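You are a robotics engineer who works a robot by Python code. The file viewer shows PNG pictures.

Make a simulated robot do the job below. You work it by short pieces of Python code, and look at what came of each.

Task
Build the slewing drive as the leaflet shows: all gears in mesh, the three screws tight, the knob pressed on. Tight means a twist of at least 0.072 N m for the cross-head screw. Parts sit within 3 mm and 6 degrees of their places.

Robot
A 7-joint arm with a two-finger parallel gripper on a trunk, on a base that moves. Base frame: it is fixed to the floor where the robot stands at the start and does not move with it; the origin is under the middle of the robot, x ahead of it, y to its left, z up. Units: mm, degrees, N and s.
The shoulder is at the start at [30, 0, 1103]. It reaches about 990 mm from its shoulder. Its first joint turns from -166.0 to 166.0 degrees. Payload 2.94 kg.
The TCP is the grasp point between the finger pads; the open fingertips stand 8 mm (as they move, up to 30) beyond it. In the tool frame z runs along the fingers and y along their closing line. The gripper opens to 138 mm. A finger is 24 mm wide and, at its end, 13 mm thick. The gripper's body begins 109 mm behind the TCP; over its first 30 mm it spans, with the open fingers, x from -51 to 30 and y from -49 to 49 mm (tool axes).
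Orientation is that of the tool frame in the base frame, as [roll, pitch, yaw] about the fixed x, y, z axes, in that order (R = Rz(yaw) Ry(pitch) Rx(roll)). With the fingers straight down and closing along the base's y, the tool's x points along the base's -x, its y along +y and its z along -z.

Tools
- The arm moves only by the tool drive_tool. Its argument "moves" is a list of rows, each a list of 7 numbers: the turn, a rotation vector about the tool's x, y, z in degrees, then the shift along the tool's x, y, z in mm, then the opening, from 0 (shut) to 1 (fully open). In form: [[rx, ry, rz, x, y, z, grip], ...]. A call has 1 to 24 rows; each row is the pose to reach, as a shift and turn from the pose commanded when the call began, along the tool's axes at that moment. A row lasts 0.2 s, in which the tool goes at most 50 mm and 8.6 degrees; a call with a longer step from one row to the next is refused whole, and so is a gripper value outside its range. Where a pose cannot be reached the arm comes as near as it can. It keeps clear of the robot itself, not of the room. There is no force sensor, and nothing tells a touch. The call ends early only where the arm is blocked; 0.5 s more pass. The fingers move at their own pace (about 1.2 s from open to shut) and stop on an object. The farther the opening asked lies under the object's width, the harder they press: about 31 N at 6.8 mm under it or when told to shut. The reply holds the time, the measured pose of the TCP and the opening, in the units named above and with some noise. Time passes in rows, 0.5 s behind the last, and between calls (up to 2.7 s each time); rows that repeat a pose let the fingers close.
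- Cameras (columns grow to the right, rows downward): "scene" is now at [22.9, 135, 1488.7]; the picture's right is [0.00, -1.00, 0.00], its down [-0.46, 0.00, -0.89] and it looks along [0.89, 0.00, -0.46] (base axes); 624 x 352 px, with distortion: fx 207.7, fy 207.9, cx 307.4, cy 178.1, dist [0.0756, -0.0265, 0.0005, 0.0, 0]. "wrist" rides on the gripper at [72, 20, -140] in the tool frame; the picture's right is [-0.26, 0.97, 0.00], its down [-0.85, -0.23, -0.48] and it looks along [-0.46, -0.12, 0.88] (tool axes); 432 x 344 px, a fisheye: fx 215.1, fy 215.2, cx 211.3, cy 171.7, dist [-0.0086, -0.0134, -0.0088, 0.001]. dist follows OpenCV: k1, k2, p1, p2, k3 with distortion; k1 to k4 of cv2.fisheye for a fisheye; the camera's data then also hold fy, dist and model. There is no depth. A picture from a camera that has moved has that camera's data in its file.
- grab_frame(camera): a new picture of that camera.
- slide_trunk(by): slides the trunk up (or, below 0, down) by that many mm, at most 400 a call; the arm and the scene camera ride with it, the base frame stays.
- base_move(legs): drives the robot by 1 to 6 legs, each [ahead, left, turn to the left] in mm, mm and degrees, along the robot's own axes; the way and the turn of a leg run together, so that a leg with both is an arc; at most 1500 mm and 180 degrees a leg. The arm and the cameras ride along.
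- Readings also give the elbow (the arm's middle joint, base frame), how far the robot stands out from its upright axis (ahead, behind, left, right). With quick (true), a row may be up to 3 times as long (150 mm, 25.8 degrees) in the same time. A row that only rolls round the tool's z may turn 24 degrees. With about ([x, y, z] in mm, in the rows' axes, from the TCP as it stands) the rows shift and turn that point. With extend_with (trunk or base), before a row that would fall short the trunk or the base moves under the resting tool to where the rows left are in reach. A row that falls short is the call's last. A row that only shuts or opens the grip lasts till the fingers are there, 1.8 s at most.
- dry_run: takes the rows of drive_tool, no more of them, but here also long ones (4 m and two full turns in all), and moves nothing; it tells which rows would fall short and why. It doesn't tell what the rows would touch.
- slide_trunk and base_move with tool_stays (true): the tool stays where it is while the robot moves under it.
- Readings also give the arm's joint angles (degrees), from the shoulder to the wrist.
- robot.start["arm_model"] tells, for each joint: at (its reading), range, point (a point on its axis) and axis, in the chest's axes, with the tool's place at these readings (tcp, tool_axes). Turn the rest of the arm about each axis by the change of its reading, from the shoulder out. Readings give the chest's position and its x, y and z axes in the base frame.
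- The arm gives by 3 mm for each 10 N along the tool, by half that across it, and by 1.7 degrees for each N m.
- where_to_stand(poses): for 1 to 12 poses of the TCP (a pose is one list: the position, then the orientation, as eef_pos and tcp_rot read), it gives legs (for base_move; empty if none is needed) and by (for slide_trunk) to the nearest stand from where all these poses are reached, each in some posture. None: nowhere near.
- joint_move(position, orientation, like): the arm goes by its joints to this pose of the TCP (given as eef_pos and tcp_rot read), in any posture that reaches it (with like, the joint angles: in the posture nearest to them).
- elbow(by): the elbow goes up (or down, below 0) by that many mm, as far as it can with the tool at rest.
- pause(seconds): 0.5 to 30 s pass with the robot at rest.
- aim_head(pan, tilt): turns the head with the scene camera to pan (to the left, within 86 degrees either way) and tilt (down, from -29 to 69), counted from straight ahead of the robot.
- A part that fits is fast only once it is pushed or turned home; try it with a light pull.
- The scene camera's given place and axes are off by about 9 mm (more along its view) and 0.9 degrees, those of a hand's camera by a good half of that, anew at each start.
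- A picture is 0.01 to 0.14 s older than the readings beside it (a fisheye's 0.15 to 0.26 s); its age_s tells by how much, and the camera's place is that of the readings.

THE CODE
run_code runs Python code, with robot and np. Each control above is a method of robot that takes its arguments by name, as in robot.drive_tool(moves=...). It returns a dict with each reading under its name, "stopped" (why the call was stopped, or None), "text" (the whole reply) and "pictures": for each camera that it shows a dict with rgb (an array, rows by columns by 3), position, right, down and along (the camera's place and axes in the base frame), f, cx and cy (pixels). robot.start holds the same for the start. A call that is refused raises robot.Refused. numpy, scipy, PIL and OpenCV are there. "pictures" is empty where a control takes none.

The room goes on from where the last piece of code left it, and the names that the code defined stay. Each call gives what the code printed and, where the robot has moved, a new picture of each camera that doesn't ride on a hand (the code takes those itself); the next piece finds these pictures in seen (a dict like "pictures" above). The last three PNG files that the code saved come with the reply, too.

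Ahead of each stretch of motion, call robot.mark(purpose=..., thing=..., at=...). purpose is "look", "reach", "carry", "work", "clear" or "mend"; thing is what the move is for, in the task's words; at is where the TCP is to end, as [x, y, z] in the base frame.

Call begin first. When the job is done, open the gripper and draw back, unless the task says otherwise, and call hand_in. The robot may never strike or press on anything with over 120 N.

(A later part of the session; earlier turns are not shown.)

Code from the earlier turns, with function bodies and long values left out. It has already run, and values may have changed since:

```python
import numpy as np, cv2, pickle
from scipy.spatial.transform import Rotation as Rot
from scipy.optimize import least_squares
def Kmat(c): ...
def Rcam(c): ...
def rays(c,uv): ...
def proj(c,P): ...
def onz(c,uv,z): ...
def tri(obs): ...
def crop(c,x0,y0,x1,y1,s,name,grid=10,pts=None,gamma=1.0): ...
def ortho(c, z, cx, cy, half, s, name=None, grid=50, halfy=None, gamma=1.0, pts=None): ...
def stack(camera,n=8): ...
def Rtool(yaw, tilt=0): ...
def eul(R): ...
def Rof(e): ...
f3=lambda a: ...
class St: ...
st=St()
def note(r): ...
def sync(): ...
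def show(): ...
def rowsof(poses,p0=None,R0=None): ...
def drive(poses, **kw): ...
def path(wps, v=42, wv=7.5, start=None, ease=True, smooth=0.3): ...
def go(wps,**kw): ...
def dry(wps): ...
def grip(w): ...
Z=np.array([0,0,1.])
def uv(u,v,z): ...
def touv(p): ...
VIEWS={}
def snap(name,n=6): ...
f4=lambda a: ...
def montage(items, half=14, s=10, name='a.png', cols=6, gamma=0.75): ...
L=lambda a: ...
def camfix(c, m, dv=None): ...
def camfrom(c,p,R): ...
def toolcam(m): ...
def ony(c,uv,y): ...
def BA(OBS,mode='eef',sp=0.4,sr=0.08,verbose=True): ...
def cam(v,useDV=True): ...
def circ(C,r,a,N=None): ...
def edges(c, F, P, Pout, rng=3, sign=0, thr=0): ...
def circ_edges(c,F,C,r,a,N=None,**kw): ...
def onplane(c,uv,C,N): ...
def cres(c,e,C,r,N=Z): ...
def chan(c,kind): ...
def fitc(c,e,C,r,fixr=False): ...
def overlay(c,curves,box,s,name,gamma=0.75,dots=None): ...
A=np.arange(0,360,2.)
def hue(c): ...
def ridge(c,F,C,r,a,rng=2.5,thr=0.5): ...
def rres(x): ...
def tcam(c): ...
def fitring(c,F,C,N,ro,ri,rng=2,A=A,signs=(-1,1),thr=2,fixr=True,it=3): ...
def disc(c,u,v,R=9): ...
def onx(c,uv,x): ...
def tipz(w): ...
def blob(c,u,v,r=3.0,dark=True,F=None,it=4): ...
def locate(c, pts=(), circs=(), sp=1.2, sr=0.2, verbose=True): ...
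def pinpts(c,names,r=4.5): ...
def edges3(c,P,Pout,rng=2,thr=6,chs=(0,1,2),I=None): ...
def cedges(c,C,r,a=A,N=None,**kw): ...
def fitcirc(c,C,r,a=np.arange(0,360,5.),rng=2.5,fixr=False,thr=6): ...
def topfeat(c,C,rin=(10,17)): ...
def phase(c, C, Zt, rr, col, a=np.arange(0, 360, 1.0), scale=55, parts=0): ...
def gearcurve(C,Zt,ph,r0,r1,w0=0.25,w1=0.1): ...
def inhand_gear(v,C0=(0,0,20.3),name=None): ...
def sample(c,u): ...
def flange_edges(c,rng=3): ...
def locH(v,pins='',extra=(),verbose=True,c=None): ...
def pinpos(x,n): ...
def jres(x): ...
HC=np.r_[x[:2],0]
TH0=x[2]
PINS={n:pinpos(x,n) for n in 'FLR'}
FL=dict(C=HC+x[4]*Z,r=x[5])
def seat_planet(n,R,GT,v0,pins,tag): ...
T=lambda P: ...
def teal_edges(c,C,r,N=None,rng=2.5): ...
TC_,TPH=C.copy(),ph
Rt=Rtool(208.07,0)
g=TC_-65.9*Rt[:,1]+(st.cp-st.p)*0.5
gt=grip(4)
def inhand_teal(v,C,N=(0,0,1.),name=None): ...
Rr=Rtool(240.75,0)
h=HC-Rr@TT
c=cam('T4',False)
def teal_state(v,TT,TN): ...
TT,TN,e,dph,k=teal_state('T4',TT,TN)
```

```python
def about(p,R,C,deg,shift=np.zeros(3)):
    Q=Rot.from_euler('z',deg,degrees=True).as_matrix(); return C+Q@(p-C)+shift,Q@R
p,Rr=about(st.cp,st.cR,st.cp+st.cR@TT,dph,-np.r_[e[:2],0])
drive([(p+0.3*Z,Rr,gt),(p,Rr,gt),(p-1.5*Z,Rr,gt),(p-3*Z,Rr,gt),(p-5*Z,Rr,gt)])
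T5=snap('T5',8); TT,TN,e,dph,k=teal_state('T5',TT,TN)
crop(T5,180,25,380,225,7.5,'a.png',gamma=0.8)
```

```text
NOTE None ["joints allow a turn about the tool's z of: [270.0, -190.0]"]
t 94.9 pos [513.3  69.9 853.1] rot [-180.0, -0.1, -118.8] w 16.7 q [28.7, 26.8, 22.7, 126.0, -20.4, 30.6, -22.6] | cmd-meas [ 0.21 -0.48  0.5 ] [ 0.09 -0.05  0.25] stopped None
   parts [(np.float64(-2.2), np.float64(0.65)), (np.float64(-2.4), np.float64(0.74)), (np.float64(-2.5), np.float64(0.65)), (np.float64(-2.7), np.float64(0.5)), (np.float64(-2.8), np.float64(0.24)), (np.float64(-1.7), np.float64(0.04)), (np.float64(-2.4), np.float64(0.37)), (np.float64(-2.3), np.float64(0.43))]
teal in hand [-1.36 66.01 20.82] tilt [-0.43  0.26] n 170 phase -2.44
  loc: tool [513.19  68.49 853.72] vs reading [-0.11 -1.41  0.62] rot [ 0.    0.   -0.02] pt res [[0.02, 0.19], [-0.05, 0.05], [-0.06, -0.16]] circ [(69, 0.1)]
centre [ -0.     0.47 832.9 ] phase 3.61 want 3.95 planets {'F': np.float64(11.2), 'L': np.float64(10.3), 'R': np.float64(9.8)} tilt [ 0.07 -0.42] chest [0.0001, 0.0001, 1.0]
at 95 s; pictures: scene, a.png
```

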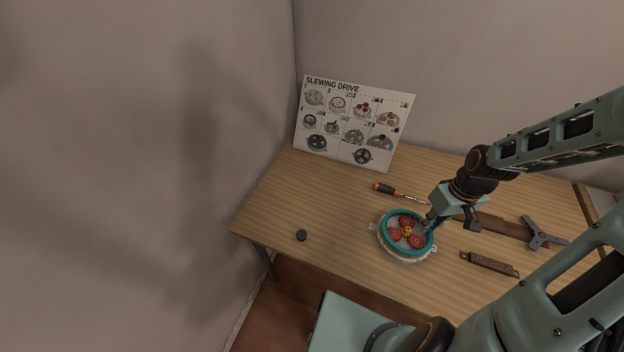

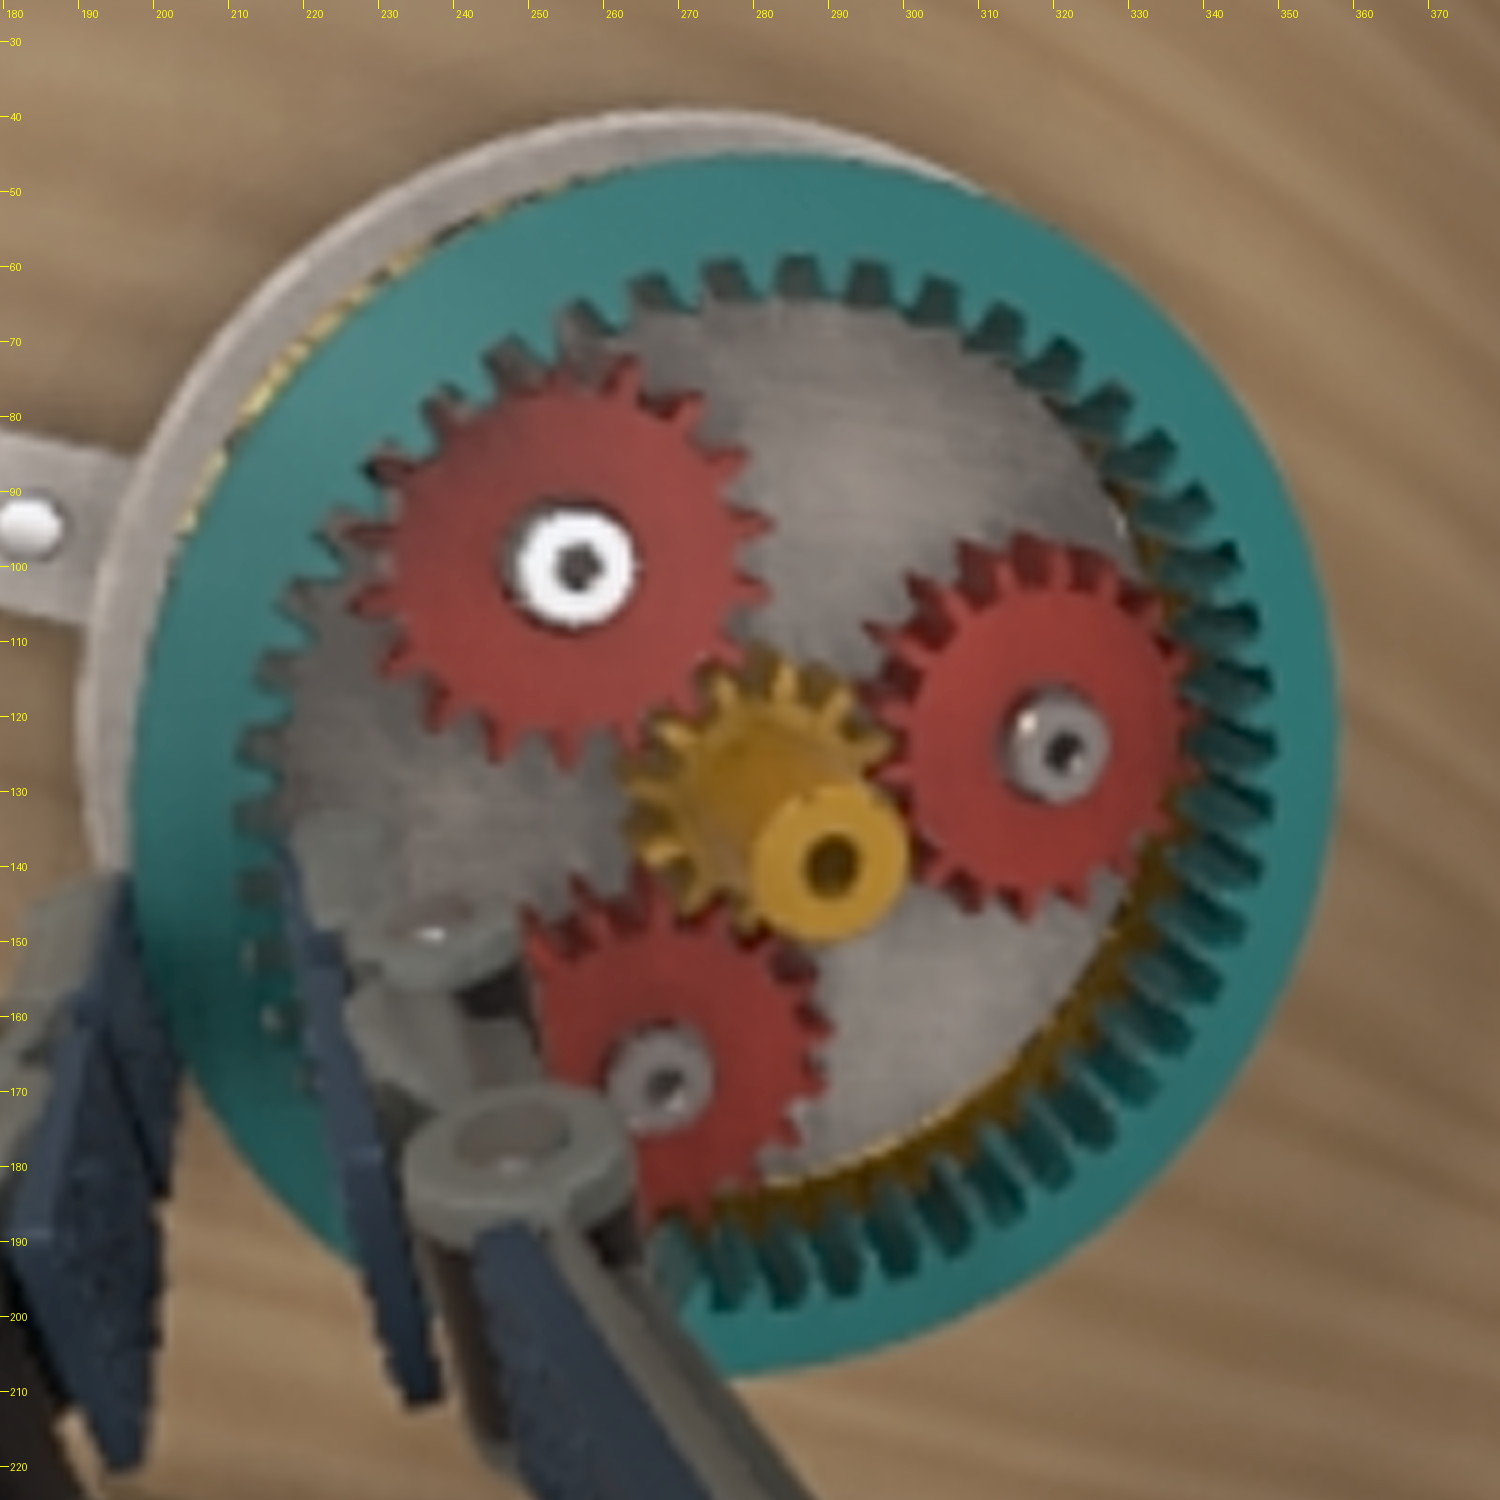

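```python
p,Rr=about(st.cp,st.cR,st.cp+st.cR@TT,0.25,np.array([0,-0.3,0]))
drive([(p-d*Z,Rr,gt) for d in (1,2.5,4.5,7,9.5,11.3)])
T6=snap('T6',8); TT,TN,e,dph,k=teal_state('T6',TT,TN)
crop(T6,180,25,380,225,7.5,'a.png',gamma=0.8)
```

```text
NOTE None ["joints allow a turn about the tool's z of: [270.0, -190.0]"]
t 96.4 pos [513.   69.2 842.1] rot [179.8, -0.1, -118.2] w 16.7 q [28.3, 28.4, 22.0, 126.1, -21.3, 29.1, -22.6] | cmd-meas [0.65 0.17 0.2 ] [-0.01 -0.22 -0.1 ] stopped None
   parts [(np.float64(-2.2), np.float64(0.65)), (np.float64(-2.4), np.float64(0.72)), (np.float64(-2.4), np.float64(0.62)), (np.float64(-2.6), np.float64(0.51)), (np.float64(-2.7), np.float64(0.18)), (np.float64(-1.5), np.float64(0.03)), (np.float64(-2.4), np.float64(0.39)), (np.float64(-2.3), np.float64(0.45))]
teal in hand [-1.39 66.02 20.74] tilt [-0.38  0.21] n 169 phase -2.4
  loc: tool [512.76  68.1  843.1 ] vs reading [-0.24 -1.1   1.  ] rot [-0.04 -0.03 -0.02] pt res [[0.05, 0.02], [-0.01, 0.05], [-0.01, -0.09]] circ [(73, 0.1)]
centre [ -0.82  -0.46 822.54] phase 4.18 want 4.32 planets {'F': np.float64(11.3), 'L': np.float64(12.5), 'R': np.float64(10.4)} tilt [ 0.2  -0.39] chest [0.0001, 0.0001, 1.0]
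at 96 s; pictures: scene, a.png
```

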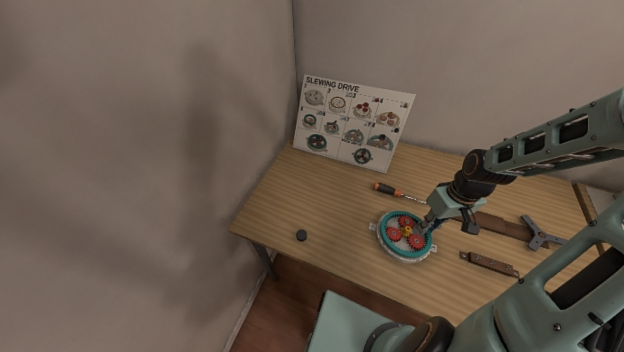

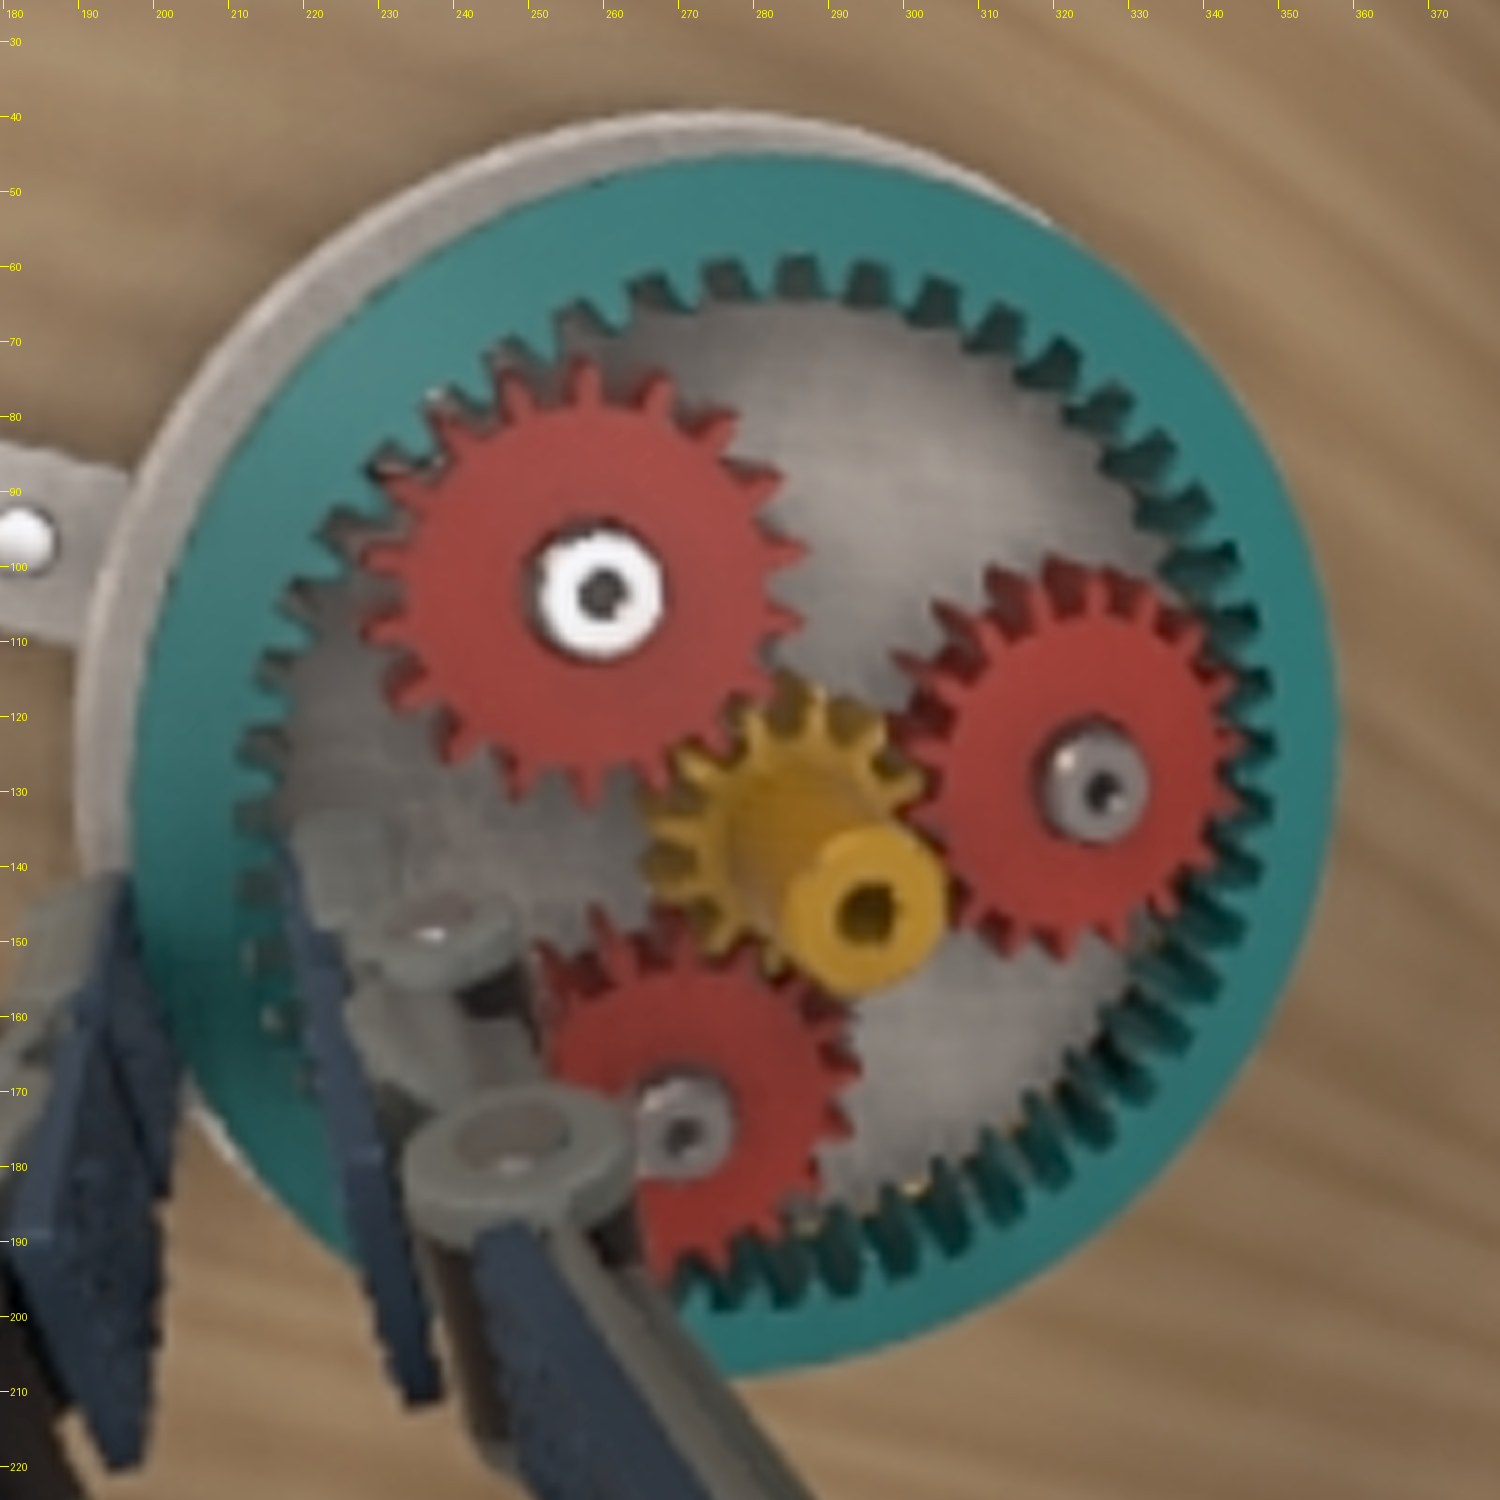

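```python
p=st.cp+[0.4,0.2,-1.3]
drive([(p,Rr,gt),(p,Rr,grip(24))])
robot.mark(purpose='clear',thing='ring gear',at=(p+[0,0,42]).tolist())
go([(p+[0,0,42],Rr,grip(26))],v=15,ease=False)
T7=snap('T7',8); c=cam('T7',False); k=locH('T7','LR')
C=HC+821.9*Z; r_=74.5
for it in range(3): e=teal_edges(k,C,r_); C,r_,q=fitc(k,e,C,r_)
print('ring gear',C-HC,r_,len(e))
overlay(k,[circ(HC+821.9*Z,74.5,A)],(170,30,350,200),8,'a.png',gamma=0.8)
SP=np.array([787.1,-151.5,800.]); Rsp=Rtool(237.7,0); h=SP-52*Rsp[:,0]; h[2]=858
robot.mark(purpose='reach',thing='spider',at=[h[0],h[1],822])
go([(h+[-30,16,20],Rsp,grip(40)),(h,Rsp,grip(40))],v=40)
D1=snap('D1',10)
crop(D1,0,0,432,344,3.5,'b.png',grid=50,gamma=0.8)
crop(D1,120,20,300,190,8,'c.png',grid=10,gamma=0.7)
```

```text
NOTE None ["joints allow a turn about the tool's z of: [270.0, -190.0]"]
t 97.1 pos [514.   69.1 842.1] rot [179.8, -0.1, -118.2] w 24.0 q [28.2, 28.7, 21.9, 125.9, -21.4, 29.1, -22.5] | cmd-meas [ 0.05  0.47 -1.1 ] [-0.01 -0.22 -0.1 ] stopped None
NOTE None ["joints allow a turn about the tool's z of: [270.0, -190.0]"]
t 98.7 pos [513.4  69.9 883.5] rot [179.8, 0.0, -118.2] w 26.1 q [31.4, 22.9, 25.5, 125.4, -16.8, 35.1, -26.3] | cmd-meas [ 0.65 -0.33 -0.5 ] [-0.09 -0.18 -0.1 ] stopped None
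  loc: tool [512.93  69.19 882.4 ] vs reading [-0.47 -0.71 -1.1 ] rot [-0.17  0.06 -0.08] pt res [[0.04, 0.08], [0.07, -0.02]] circ [(114, 0.1)]
ring gear [ -0.74  -0.97 821.9 ] 74.08884545312831 177
NOTE None ["joints allow a turn about the tool's z of: [250.0, -130.0]"]
t 101.4 pos [ 813.7 -107.7  857.4] rot [-179.8, -0.5, -122.3] w 39.6 q [41.8, 62.1, 19.9, 54.9, -19.7, 65.9, -52.5] | cmd-meas [1.19 0.15 0.6 ] [ 0.53 -0.1  -0.  ] stopped None
at 101 s; pictures: scene, a.png, b.png, c.png
```

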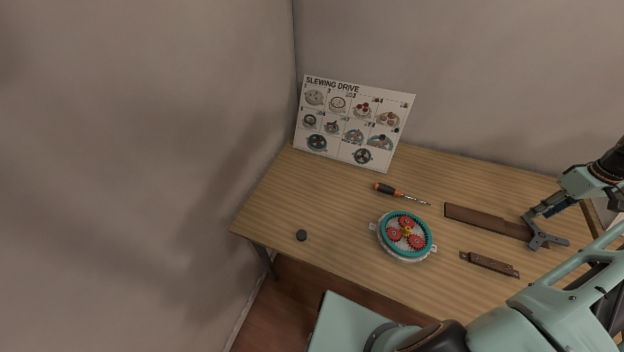

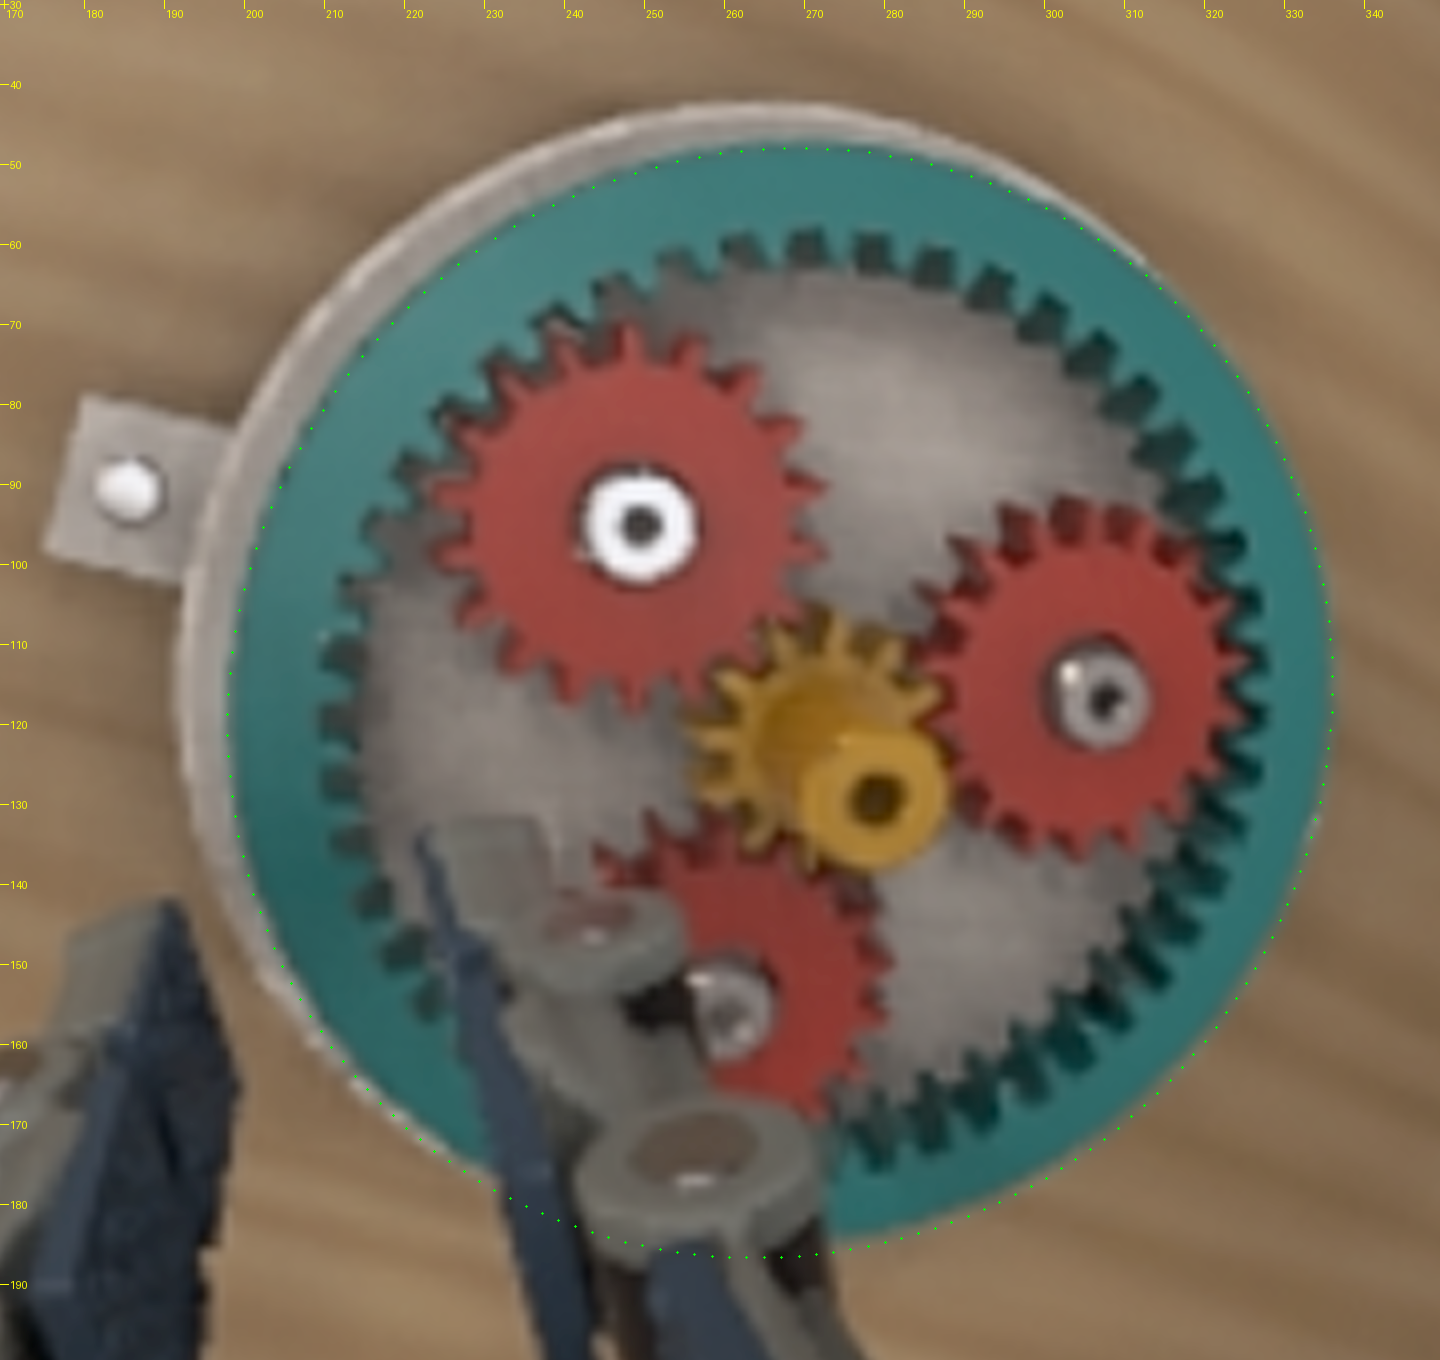

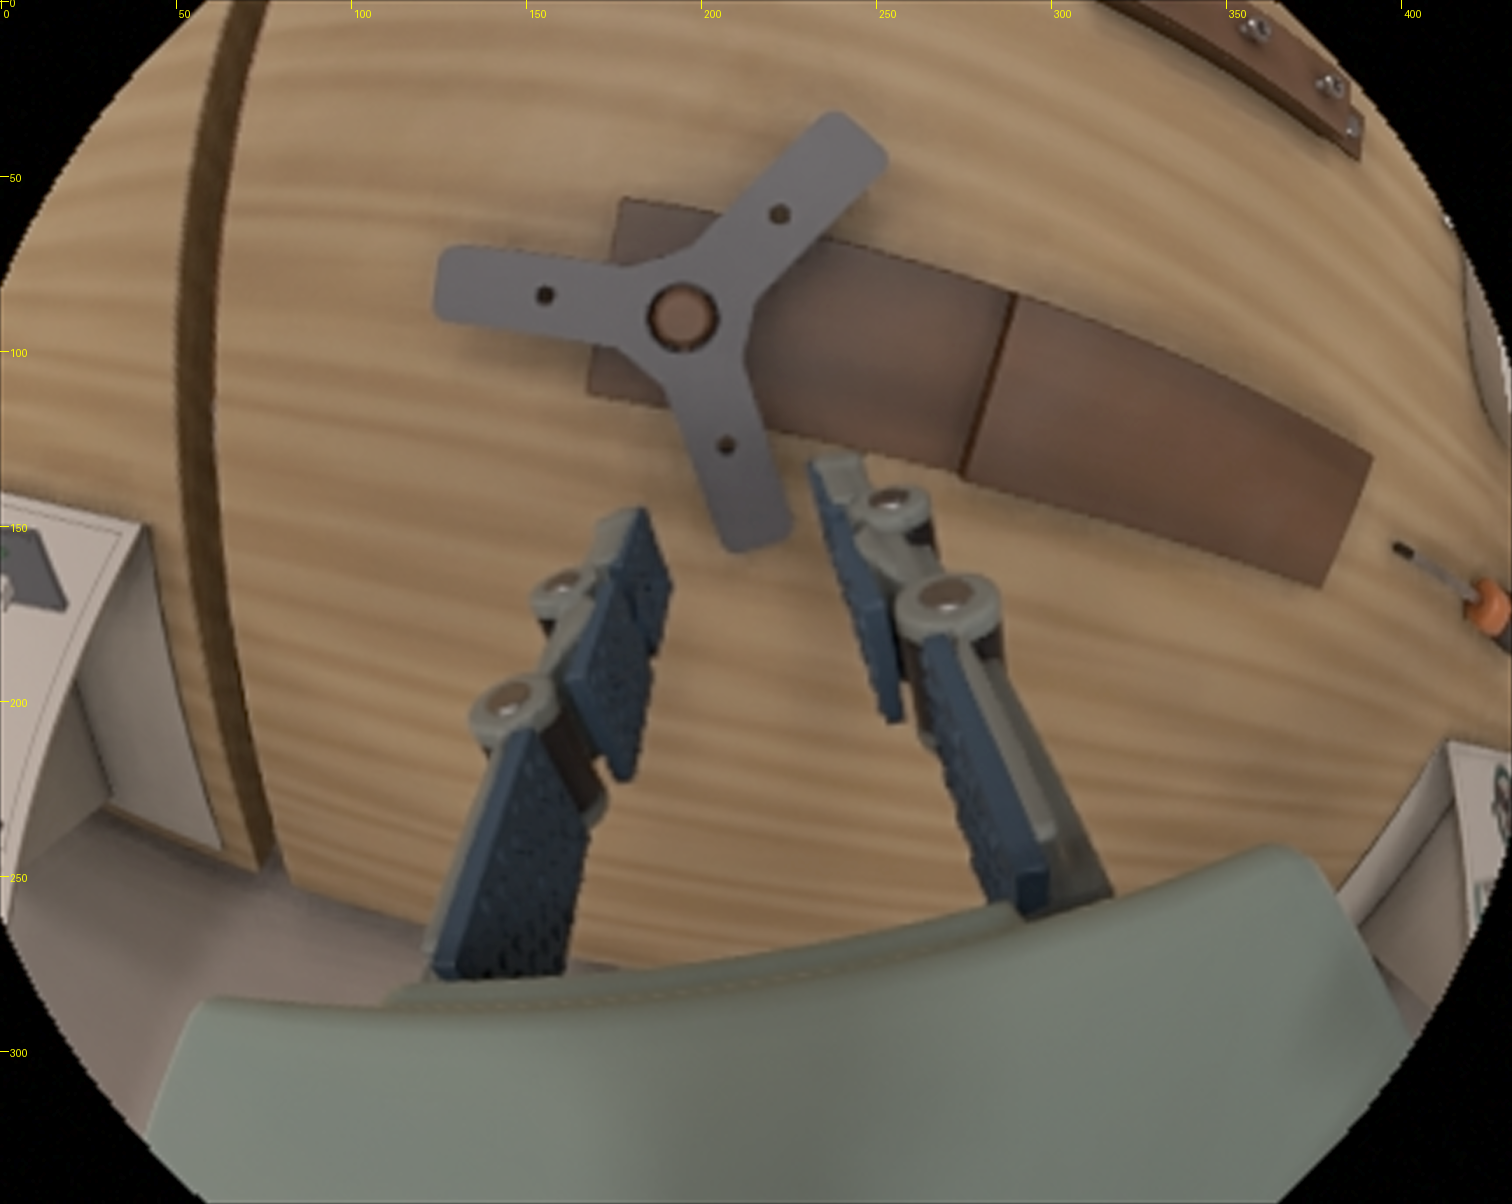

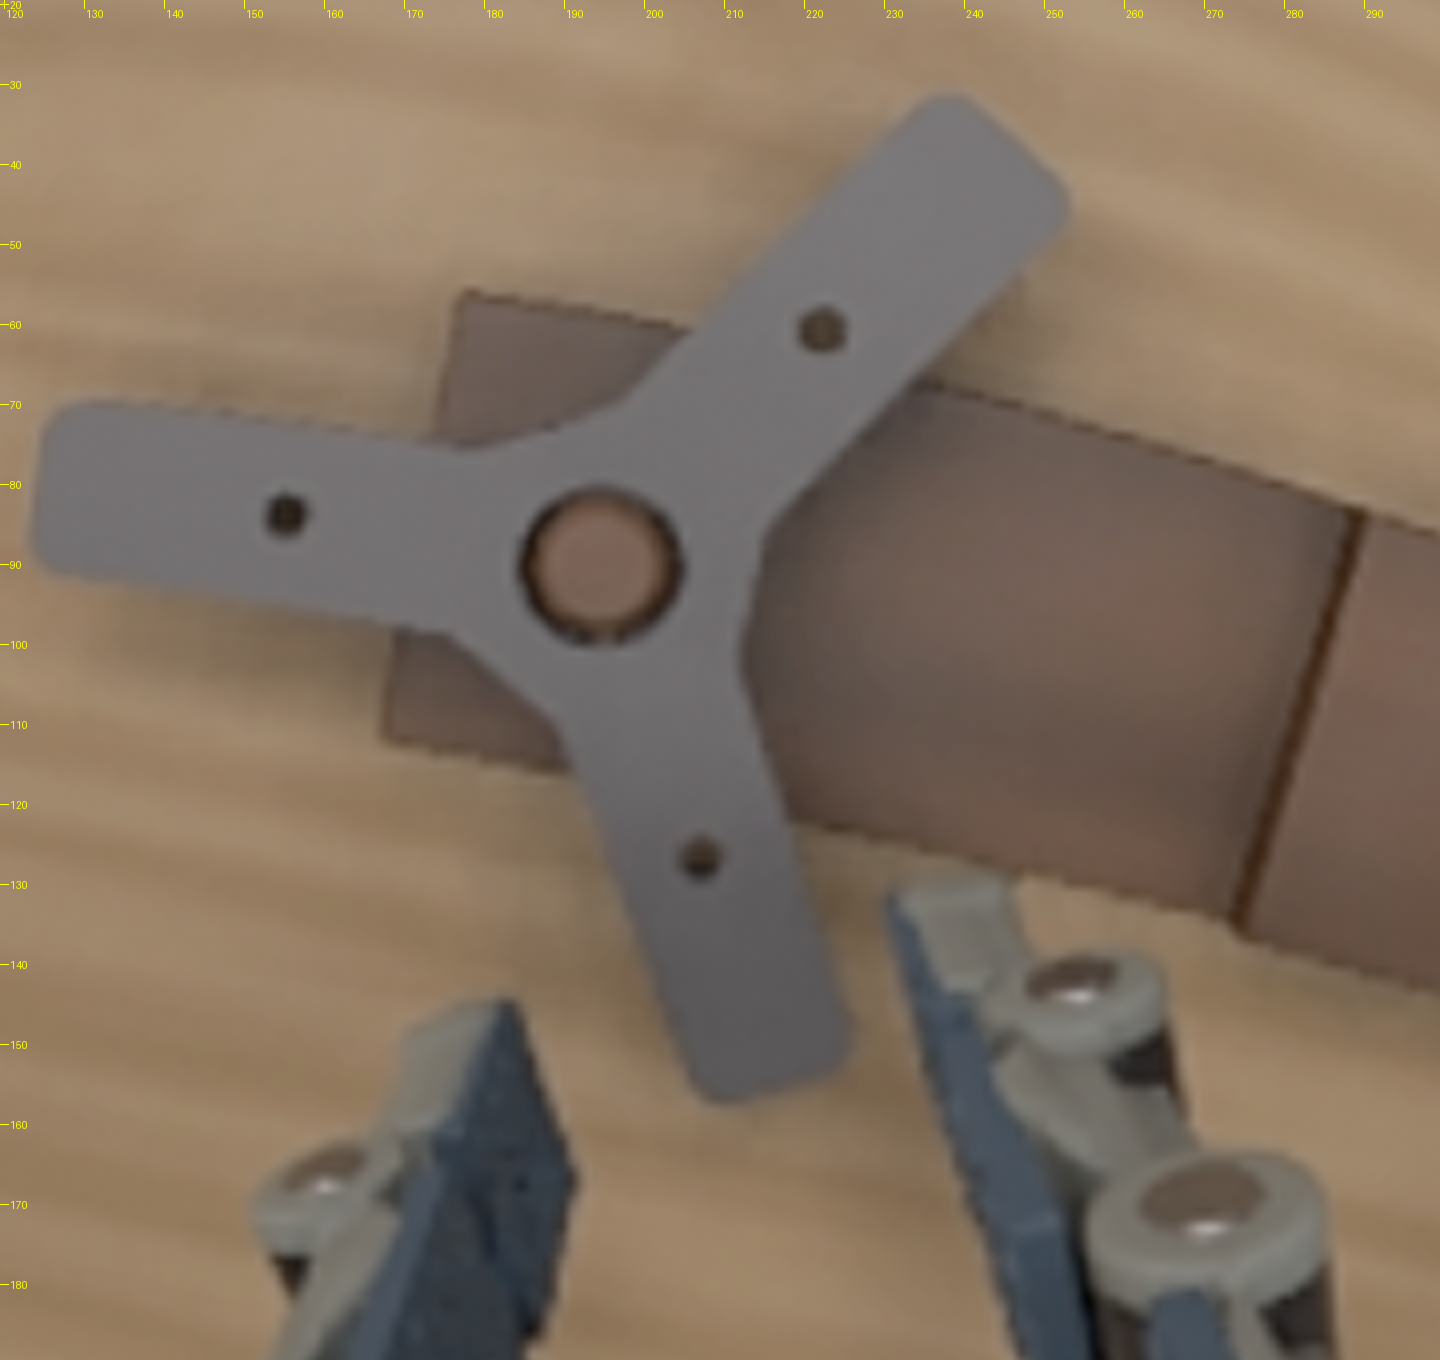

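```python
def spider_pts(C,th,N=None): return circ(C,37.5,th+np.array([0,120,240.]),N)
def fit_spider(c,C,th,tilt=False,rb=4.6):
    C=np.array(C,float); u=proj(c,spider_pts(C,th)); sc=215/np.linalg.norm(C-c['position'])
    obs=np.array([blob(c,*q,rb*sc,it=6) for q in u])
    S=least_squares(lambda x:(proj(c,spider_pts(x[:3],x[3]))-obs).ravel(),np.r_[C,th]); return S.x[:3],S.x[3],S.fun
c=cam('D1'); C=onz(c,[(194.6,90.3)],800)[0]; C,th,f=fit_spider(c,C,57.7); print(C,th,f)
print('centre hole',fitcirc(c,C,10.0,rng=1.0))
for P in spider_pts(C,th): print('hole',fitcirc(c,P,2.7,a=np.arange(0,360,15.),rng=1.2))
ortho(c,C[2],C[0],C[1],85,8,'a.png',grid=10,gamma=0.7)
b=cam('B1'); Cb,thb,f=fit_spider(b,C,th,rb=6); print(Cb,thb,f)
def spider_outline(C,th,L=72,w=11):
    P=[]
    for a in th+np.array([0,120,240.]):
        e=np.array([np.cos(np.radians(a)),np.sin(np.radians(a)),0]); n=np.array([-e[1],e[0],0])
        P+=[C+e*r_+n*s_*w for r_ in np.arange(16,L,4) for s_ in(-1,1)]+[C+e*L+n*s_ for s_ in(-7,-3,0,3,7)]
    return np.array(P)
overlay(b,[spider_outline(Cb,thb),spider_outline(Cb-5*Z,thb)],(28,142,102,228),16,'b.png',gamma=0.55)
b=cam('B8'); overlay(b,[spider_outline(C,th),spider_outline(C-5*Z,th)],(180,225,310,290),11,'c.png',gamma=0.55)
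SP,SPTH=C.copy(),th
```

```text
[ 788.29 -150.26  799.02] 59.95789036084886 [-0.   -0.13  0.1   0.06 -0.1   0.07]
centre hole (array([ 788.12, -150.34,  799.02]), np.float64(9.586319663876841), np.float64(0.10012448857536266))
hole (array([ 806.81, -118.09,  799.02]), np.float64(2.5580272249486904), np.float64(0.08952227588694076))
hole (array([ 750.61, -150.34,  799.02]), np.float64(2.775658137372571), np.float64(0.09861849022752545))
hole (array([ 807.01, -182.75,  799.02]), np.float64(2.5349940841184258), np.float64(0.08310407439931296))
[ 788.32 -151.84  798.54] 60.04675100667662 [ 0.07 -0.01 -0.06  0.06 -0.02 -0.06]
at 101 s; pictures: a.png, b.png, c.png
```

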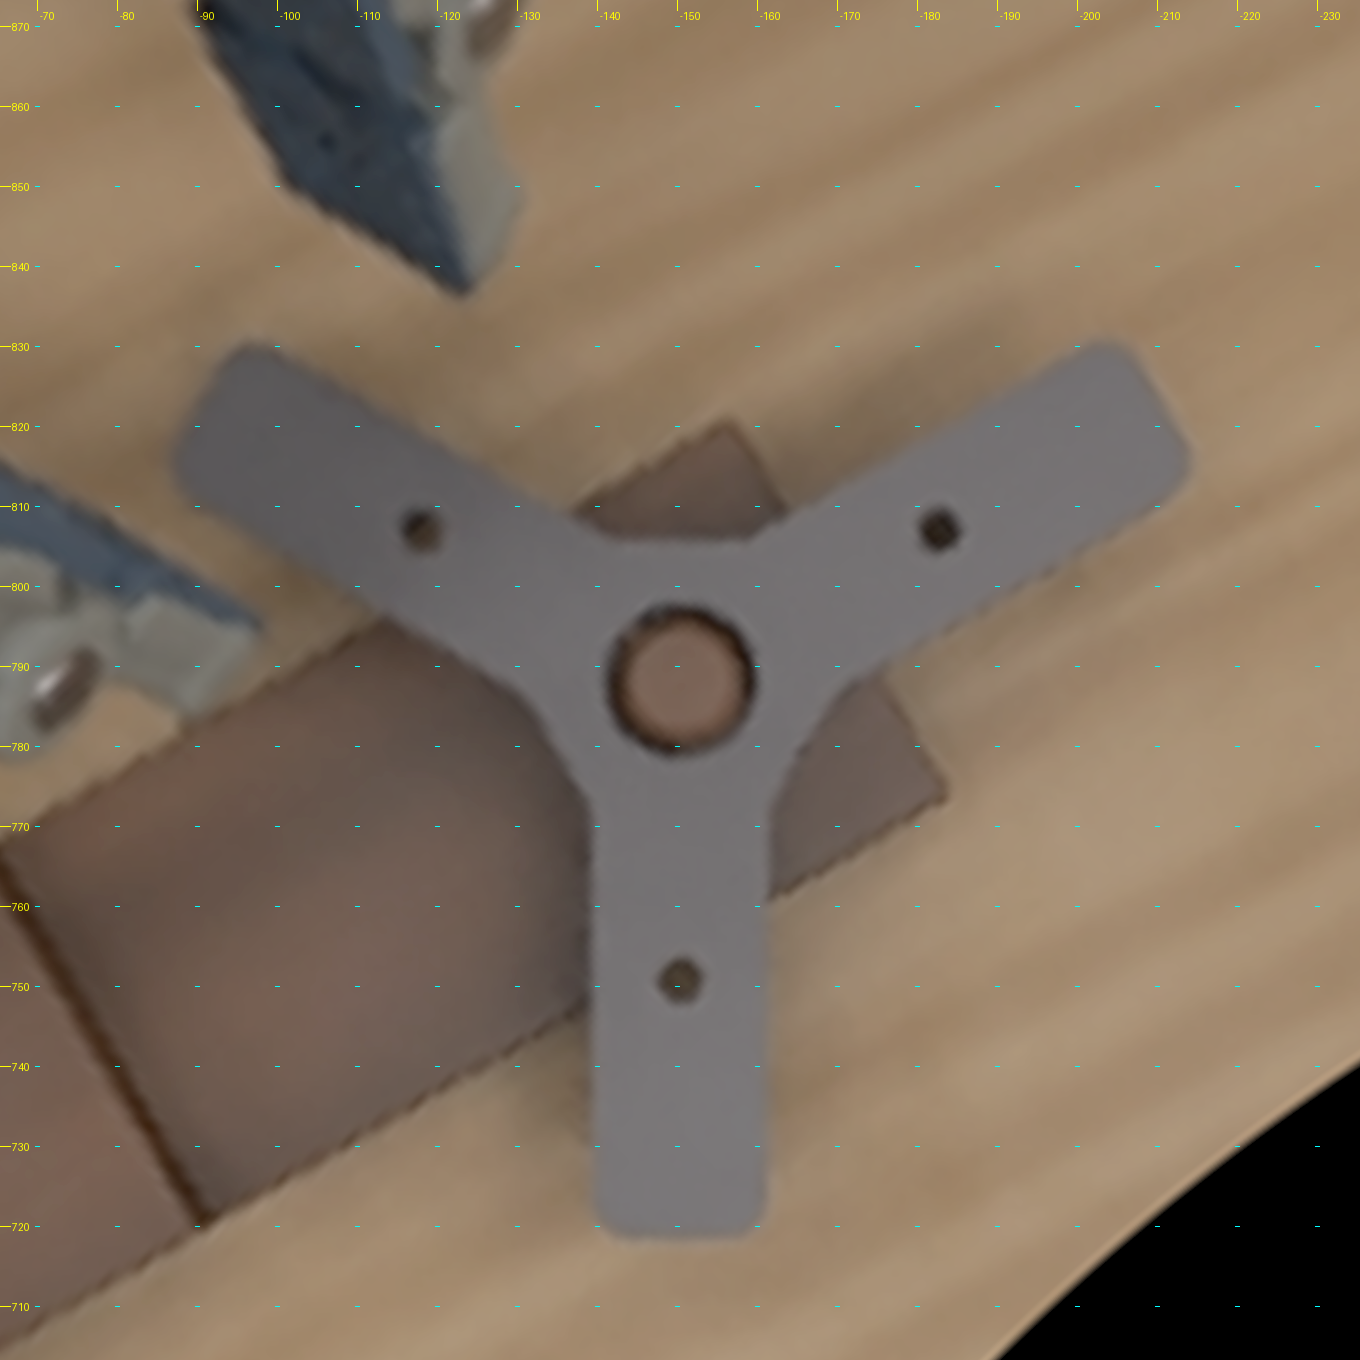

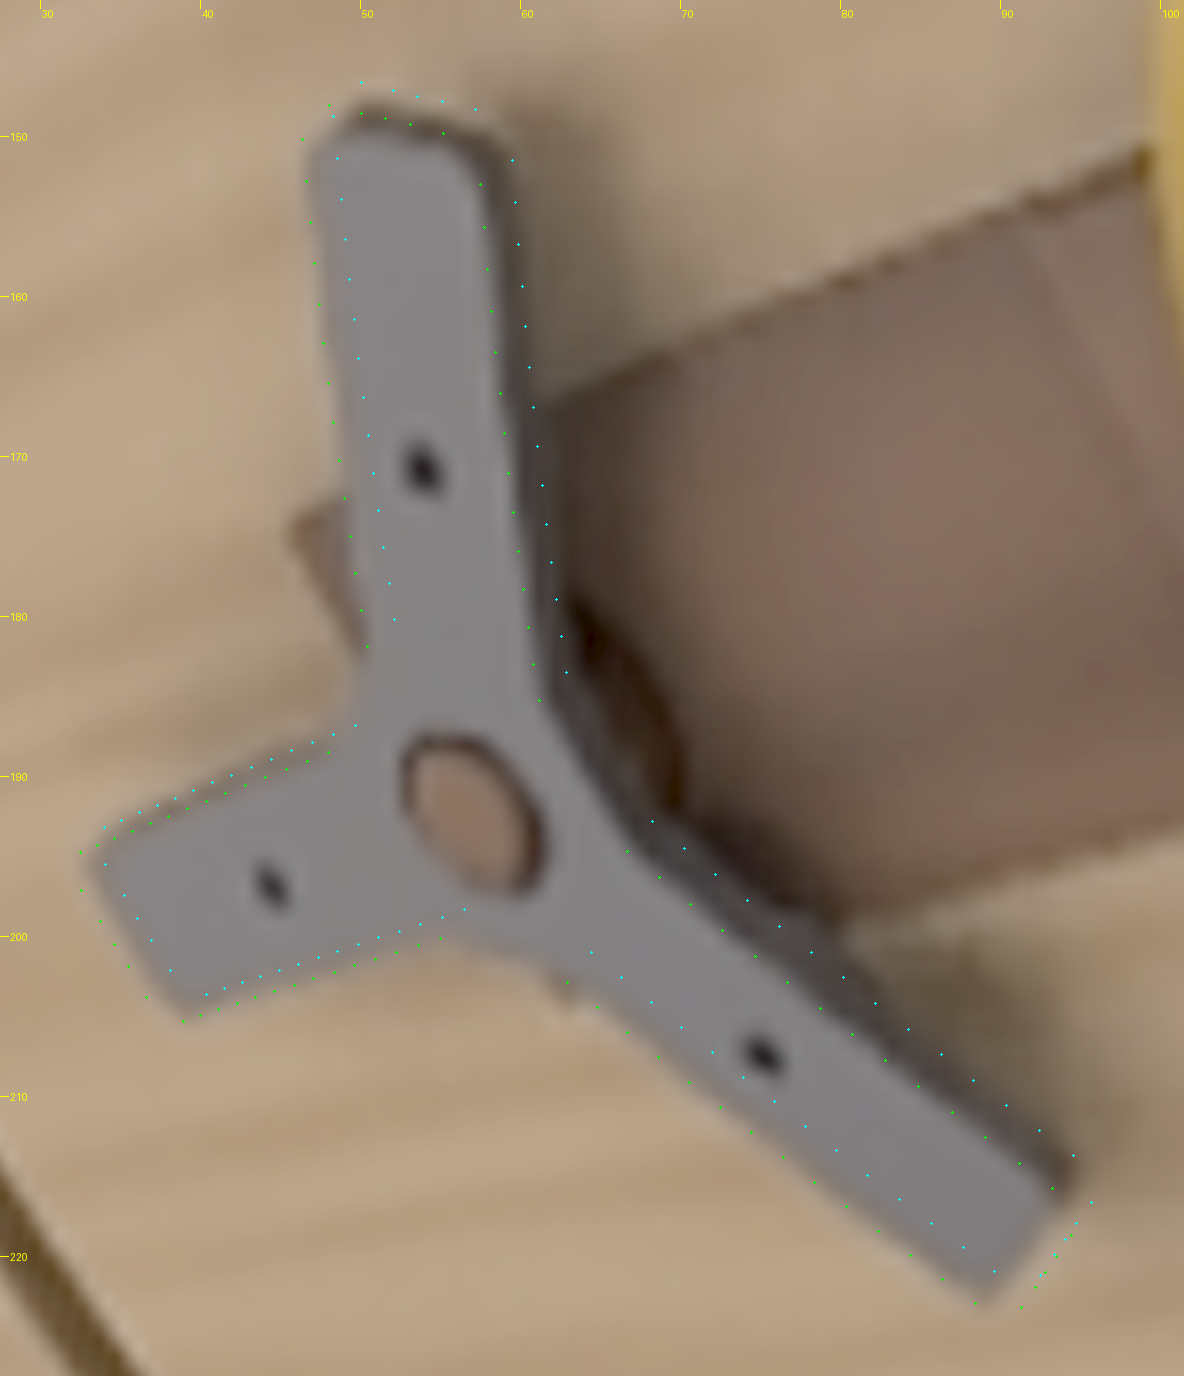

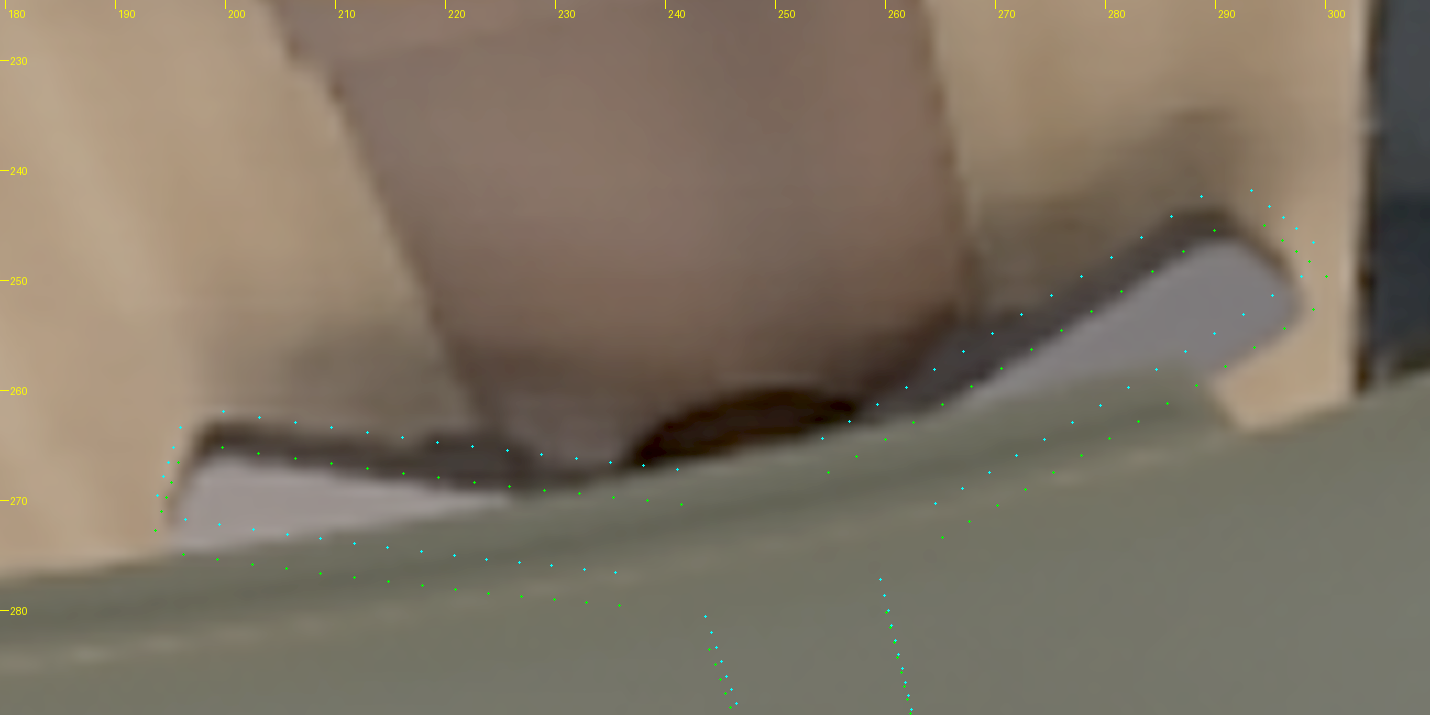

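```python
Rsp=Rtool(SPTH+180,0); g=SP-44*Rsp[:,0]+(st.cp-st.p)*0.5; g[2]=820.0
go([(g,Rsp,grip(34))],v=15)
gp=grip(10)
drive([(g,Rsp,gp)])
D2=snap('D2',8)
def inhand_spider(v,C,th,name=None):
    c=tcam(VIEWS[v]); C,th,f=fit_spider(c,C,th); print('spider in hand',C,round(th,2),f)
    if name: overlay(c,[spider_outline(C,th,70),circ(C,9.6,A[::4])],(100,15,320,215),7,name)
    return C,th
SPT,spth=inhand_spider('D2',(44,0,21),180)
robot.mark(purpose='carry',thing='spider',at=[494,123,853])
go([(g+[0,0,16],Rsp,gp)],v=6)
D3=snap('D3',8); SPT,spth=inhand_spider('D3',SPT,spth,'a.png')
```

```text
NOTE None ["joints allow a turn about the tool's z of: [250.0, -130.0]"]
t 102.7 pos [ 810.1 -112.   820.6] rot [-179.9, -0.1, -120.0] w 34.4 q [42.5, 64.5, 19.7, 56.8, -20.4, 61.7, -54.7] | cmd-meas [ 0.81 -0.09 -0.6 ] [ 0.14  0.04 -0.04] stopped None
NOTE None ["joints allow a turn about the tool's z of: [250.0, -130.0]"]
t 103.5 pos [ 809.3 -112.6  819.3] rot [-179.9, -0.1, -120.0] w 22.1 q [42.5, 64.5, 19.7, 56.6, -20.4, 61.8, -54.8] | cmd-meas [1.61 0.51 0.7 ] [ 0.14  0.04 -0.04] stopped None
spider in hand [43.91  0.08 19.85] 180.55 [ 0.1  -0.4  -0.36  0.12  0.23  0.26]
NOTE None ["joints allow a turn about the tool's z of: [250.0, -130.0]"]
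t 104.9 pos [ 809.7 -111.5  836.8] rot [-179.9, -0.1, -120.0] w 22.1 q [42.6, 63.0, 19.9, 56.8, -20.0, 63.1, -54.9] | cmd-meas [ 1.21 -0.59 -0.8 ] [ 0.14  0.04 -0.04] stopped None
spider in hand [43.81  0.18 16.84] 180.98 [-0.15  0.29  0.31 -0.02 -0.13 -0.25]
at 105 s; pictures: scene, a.png
```

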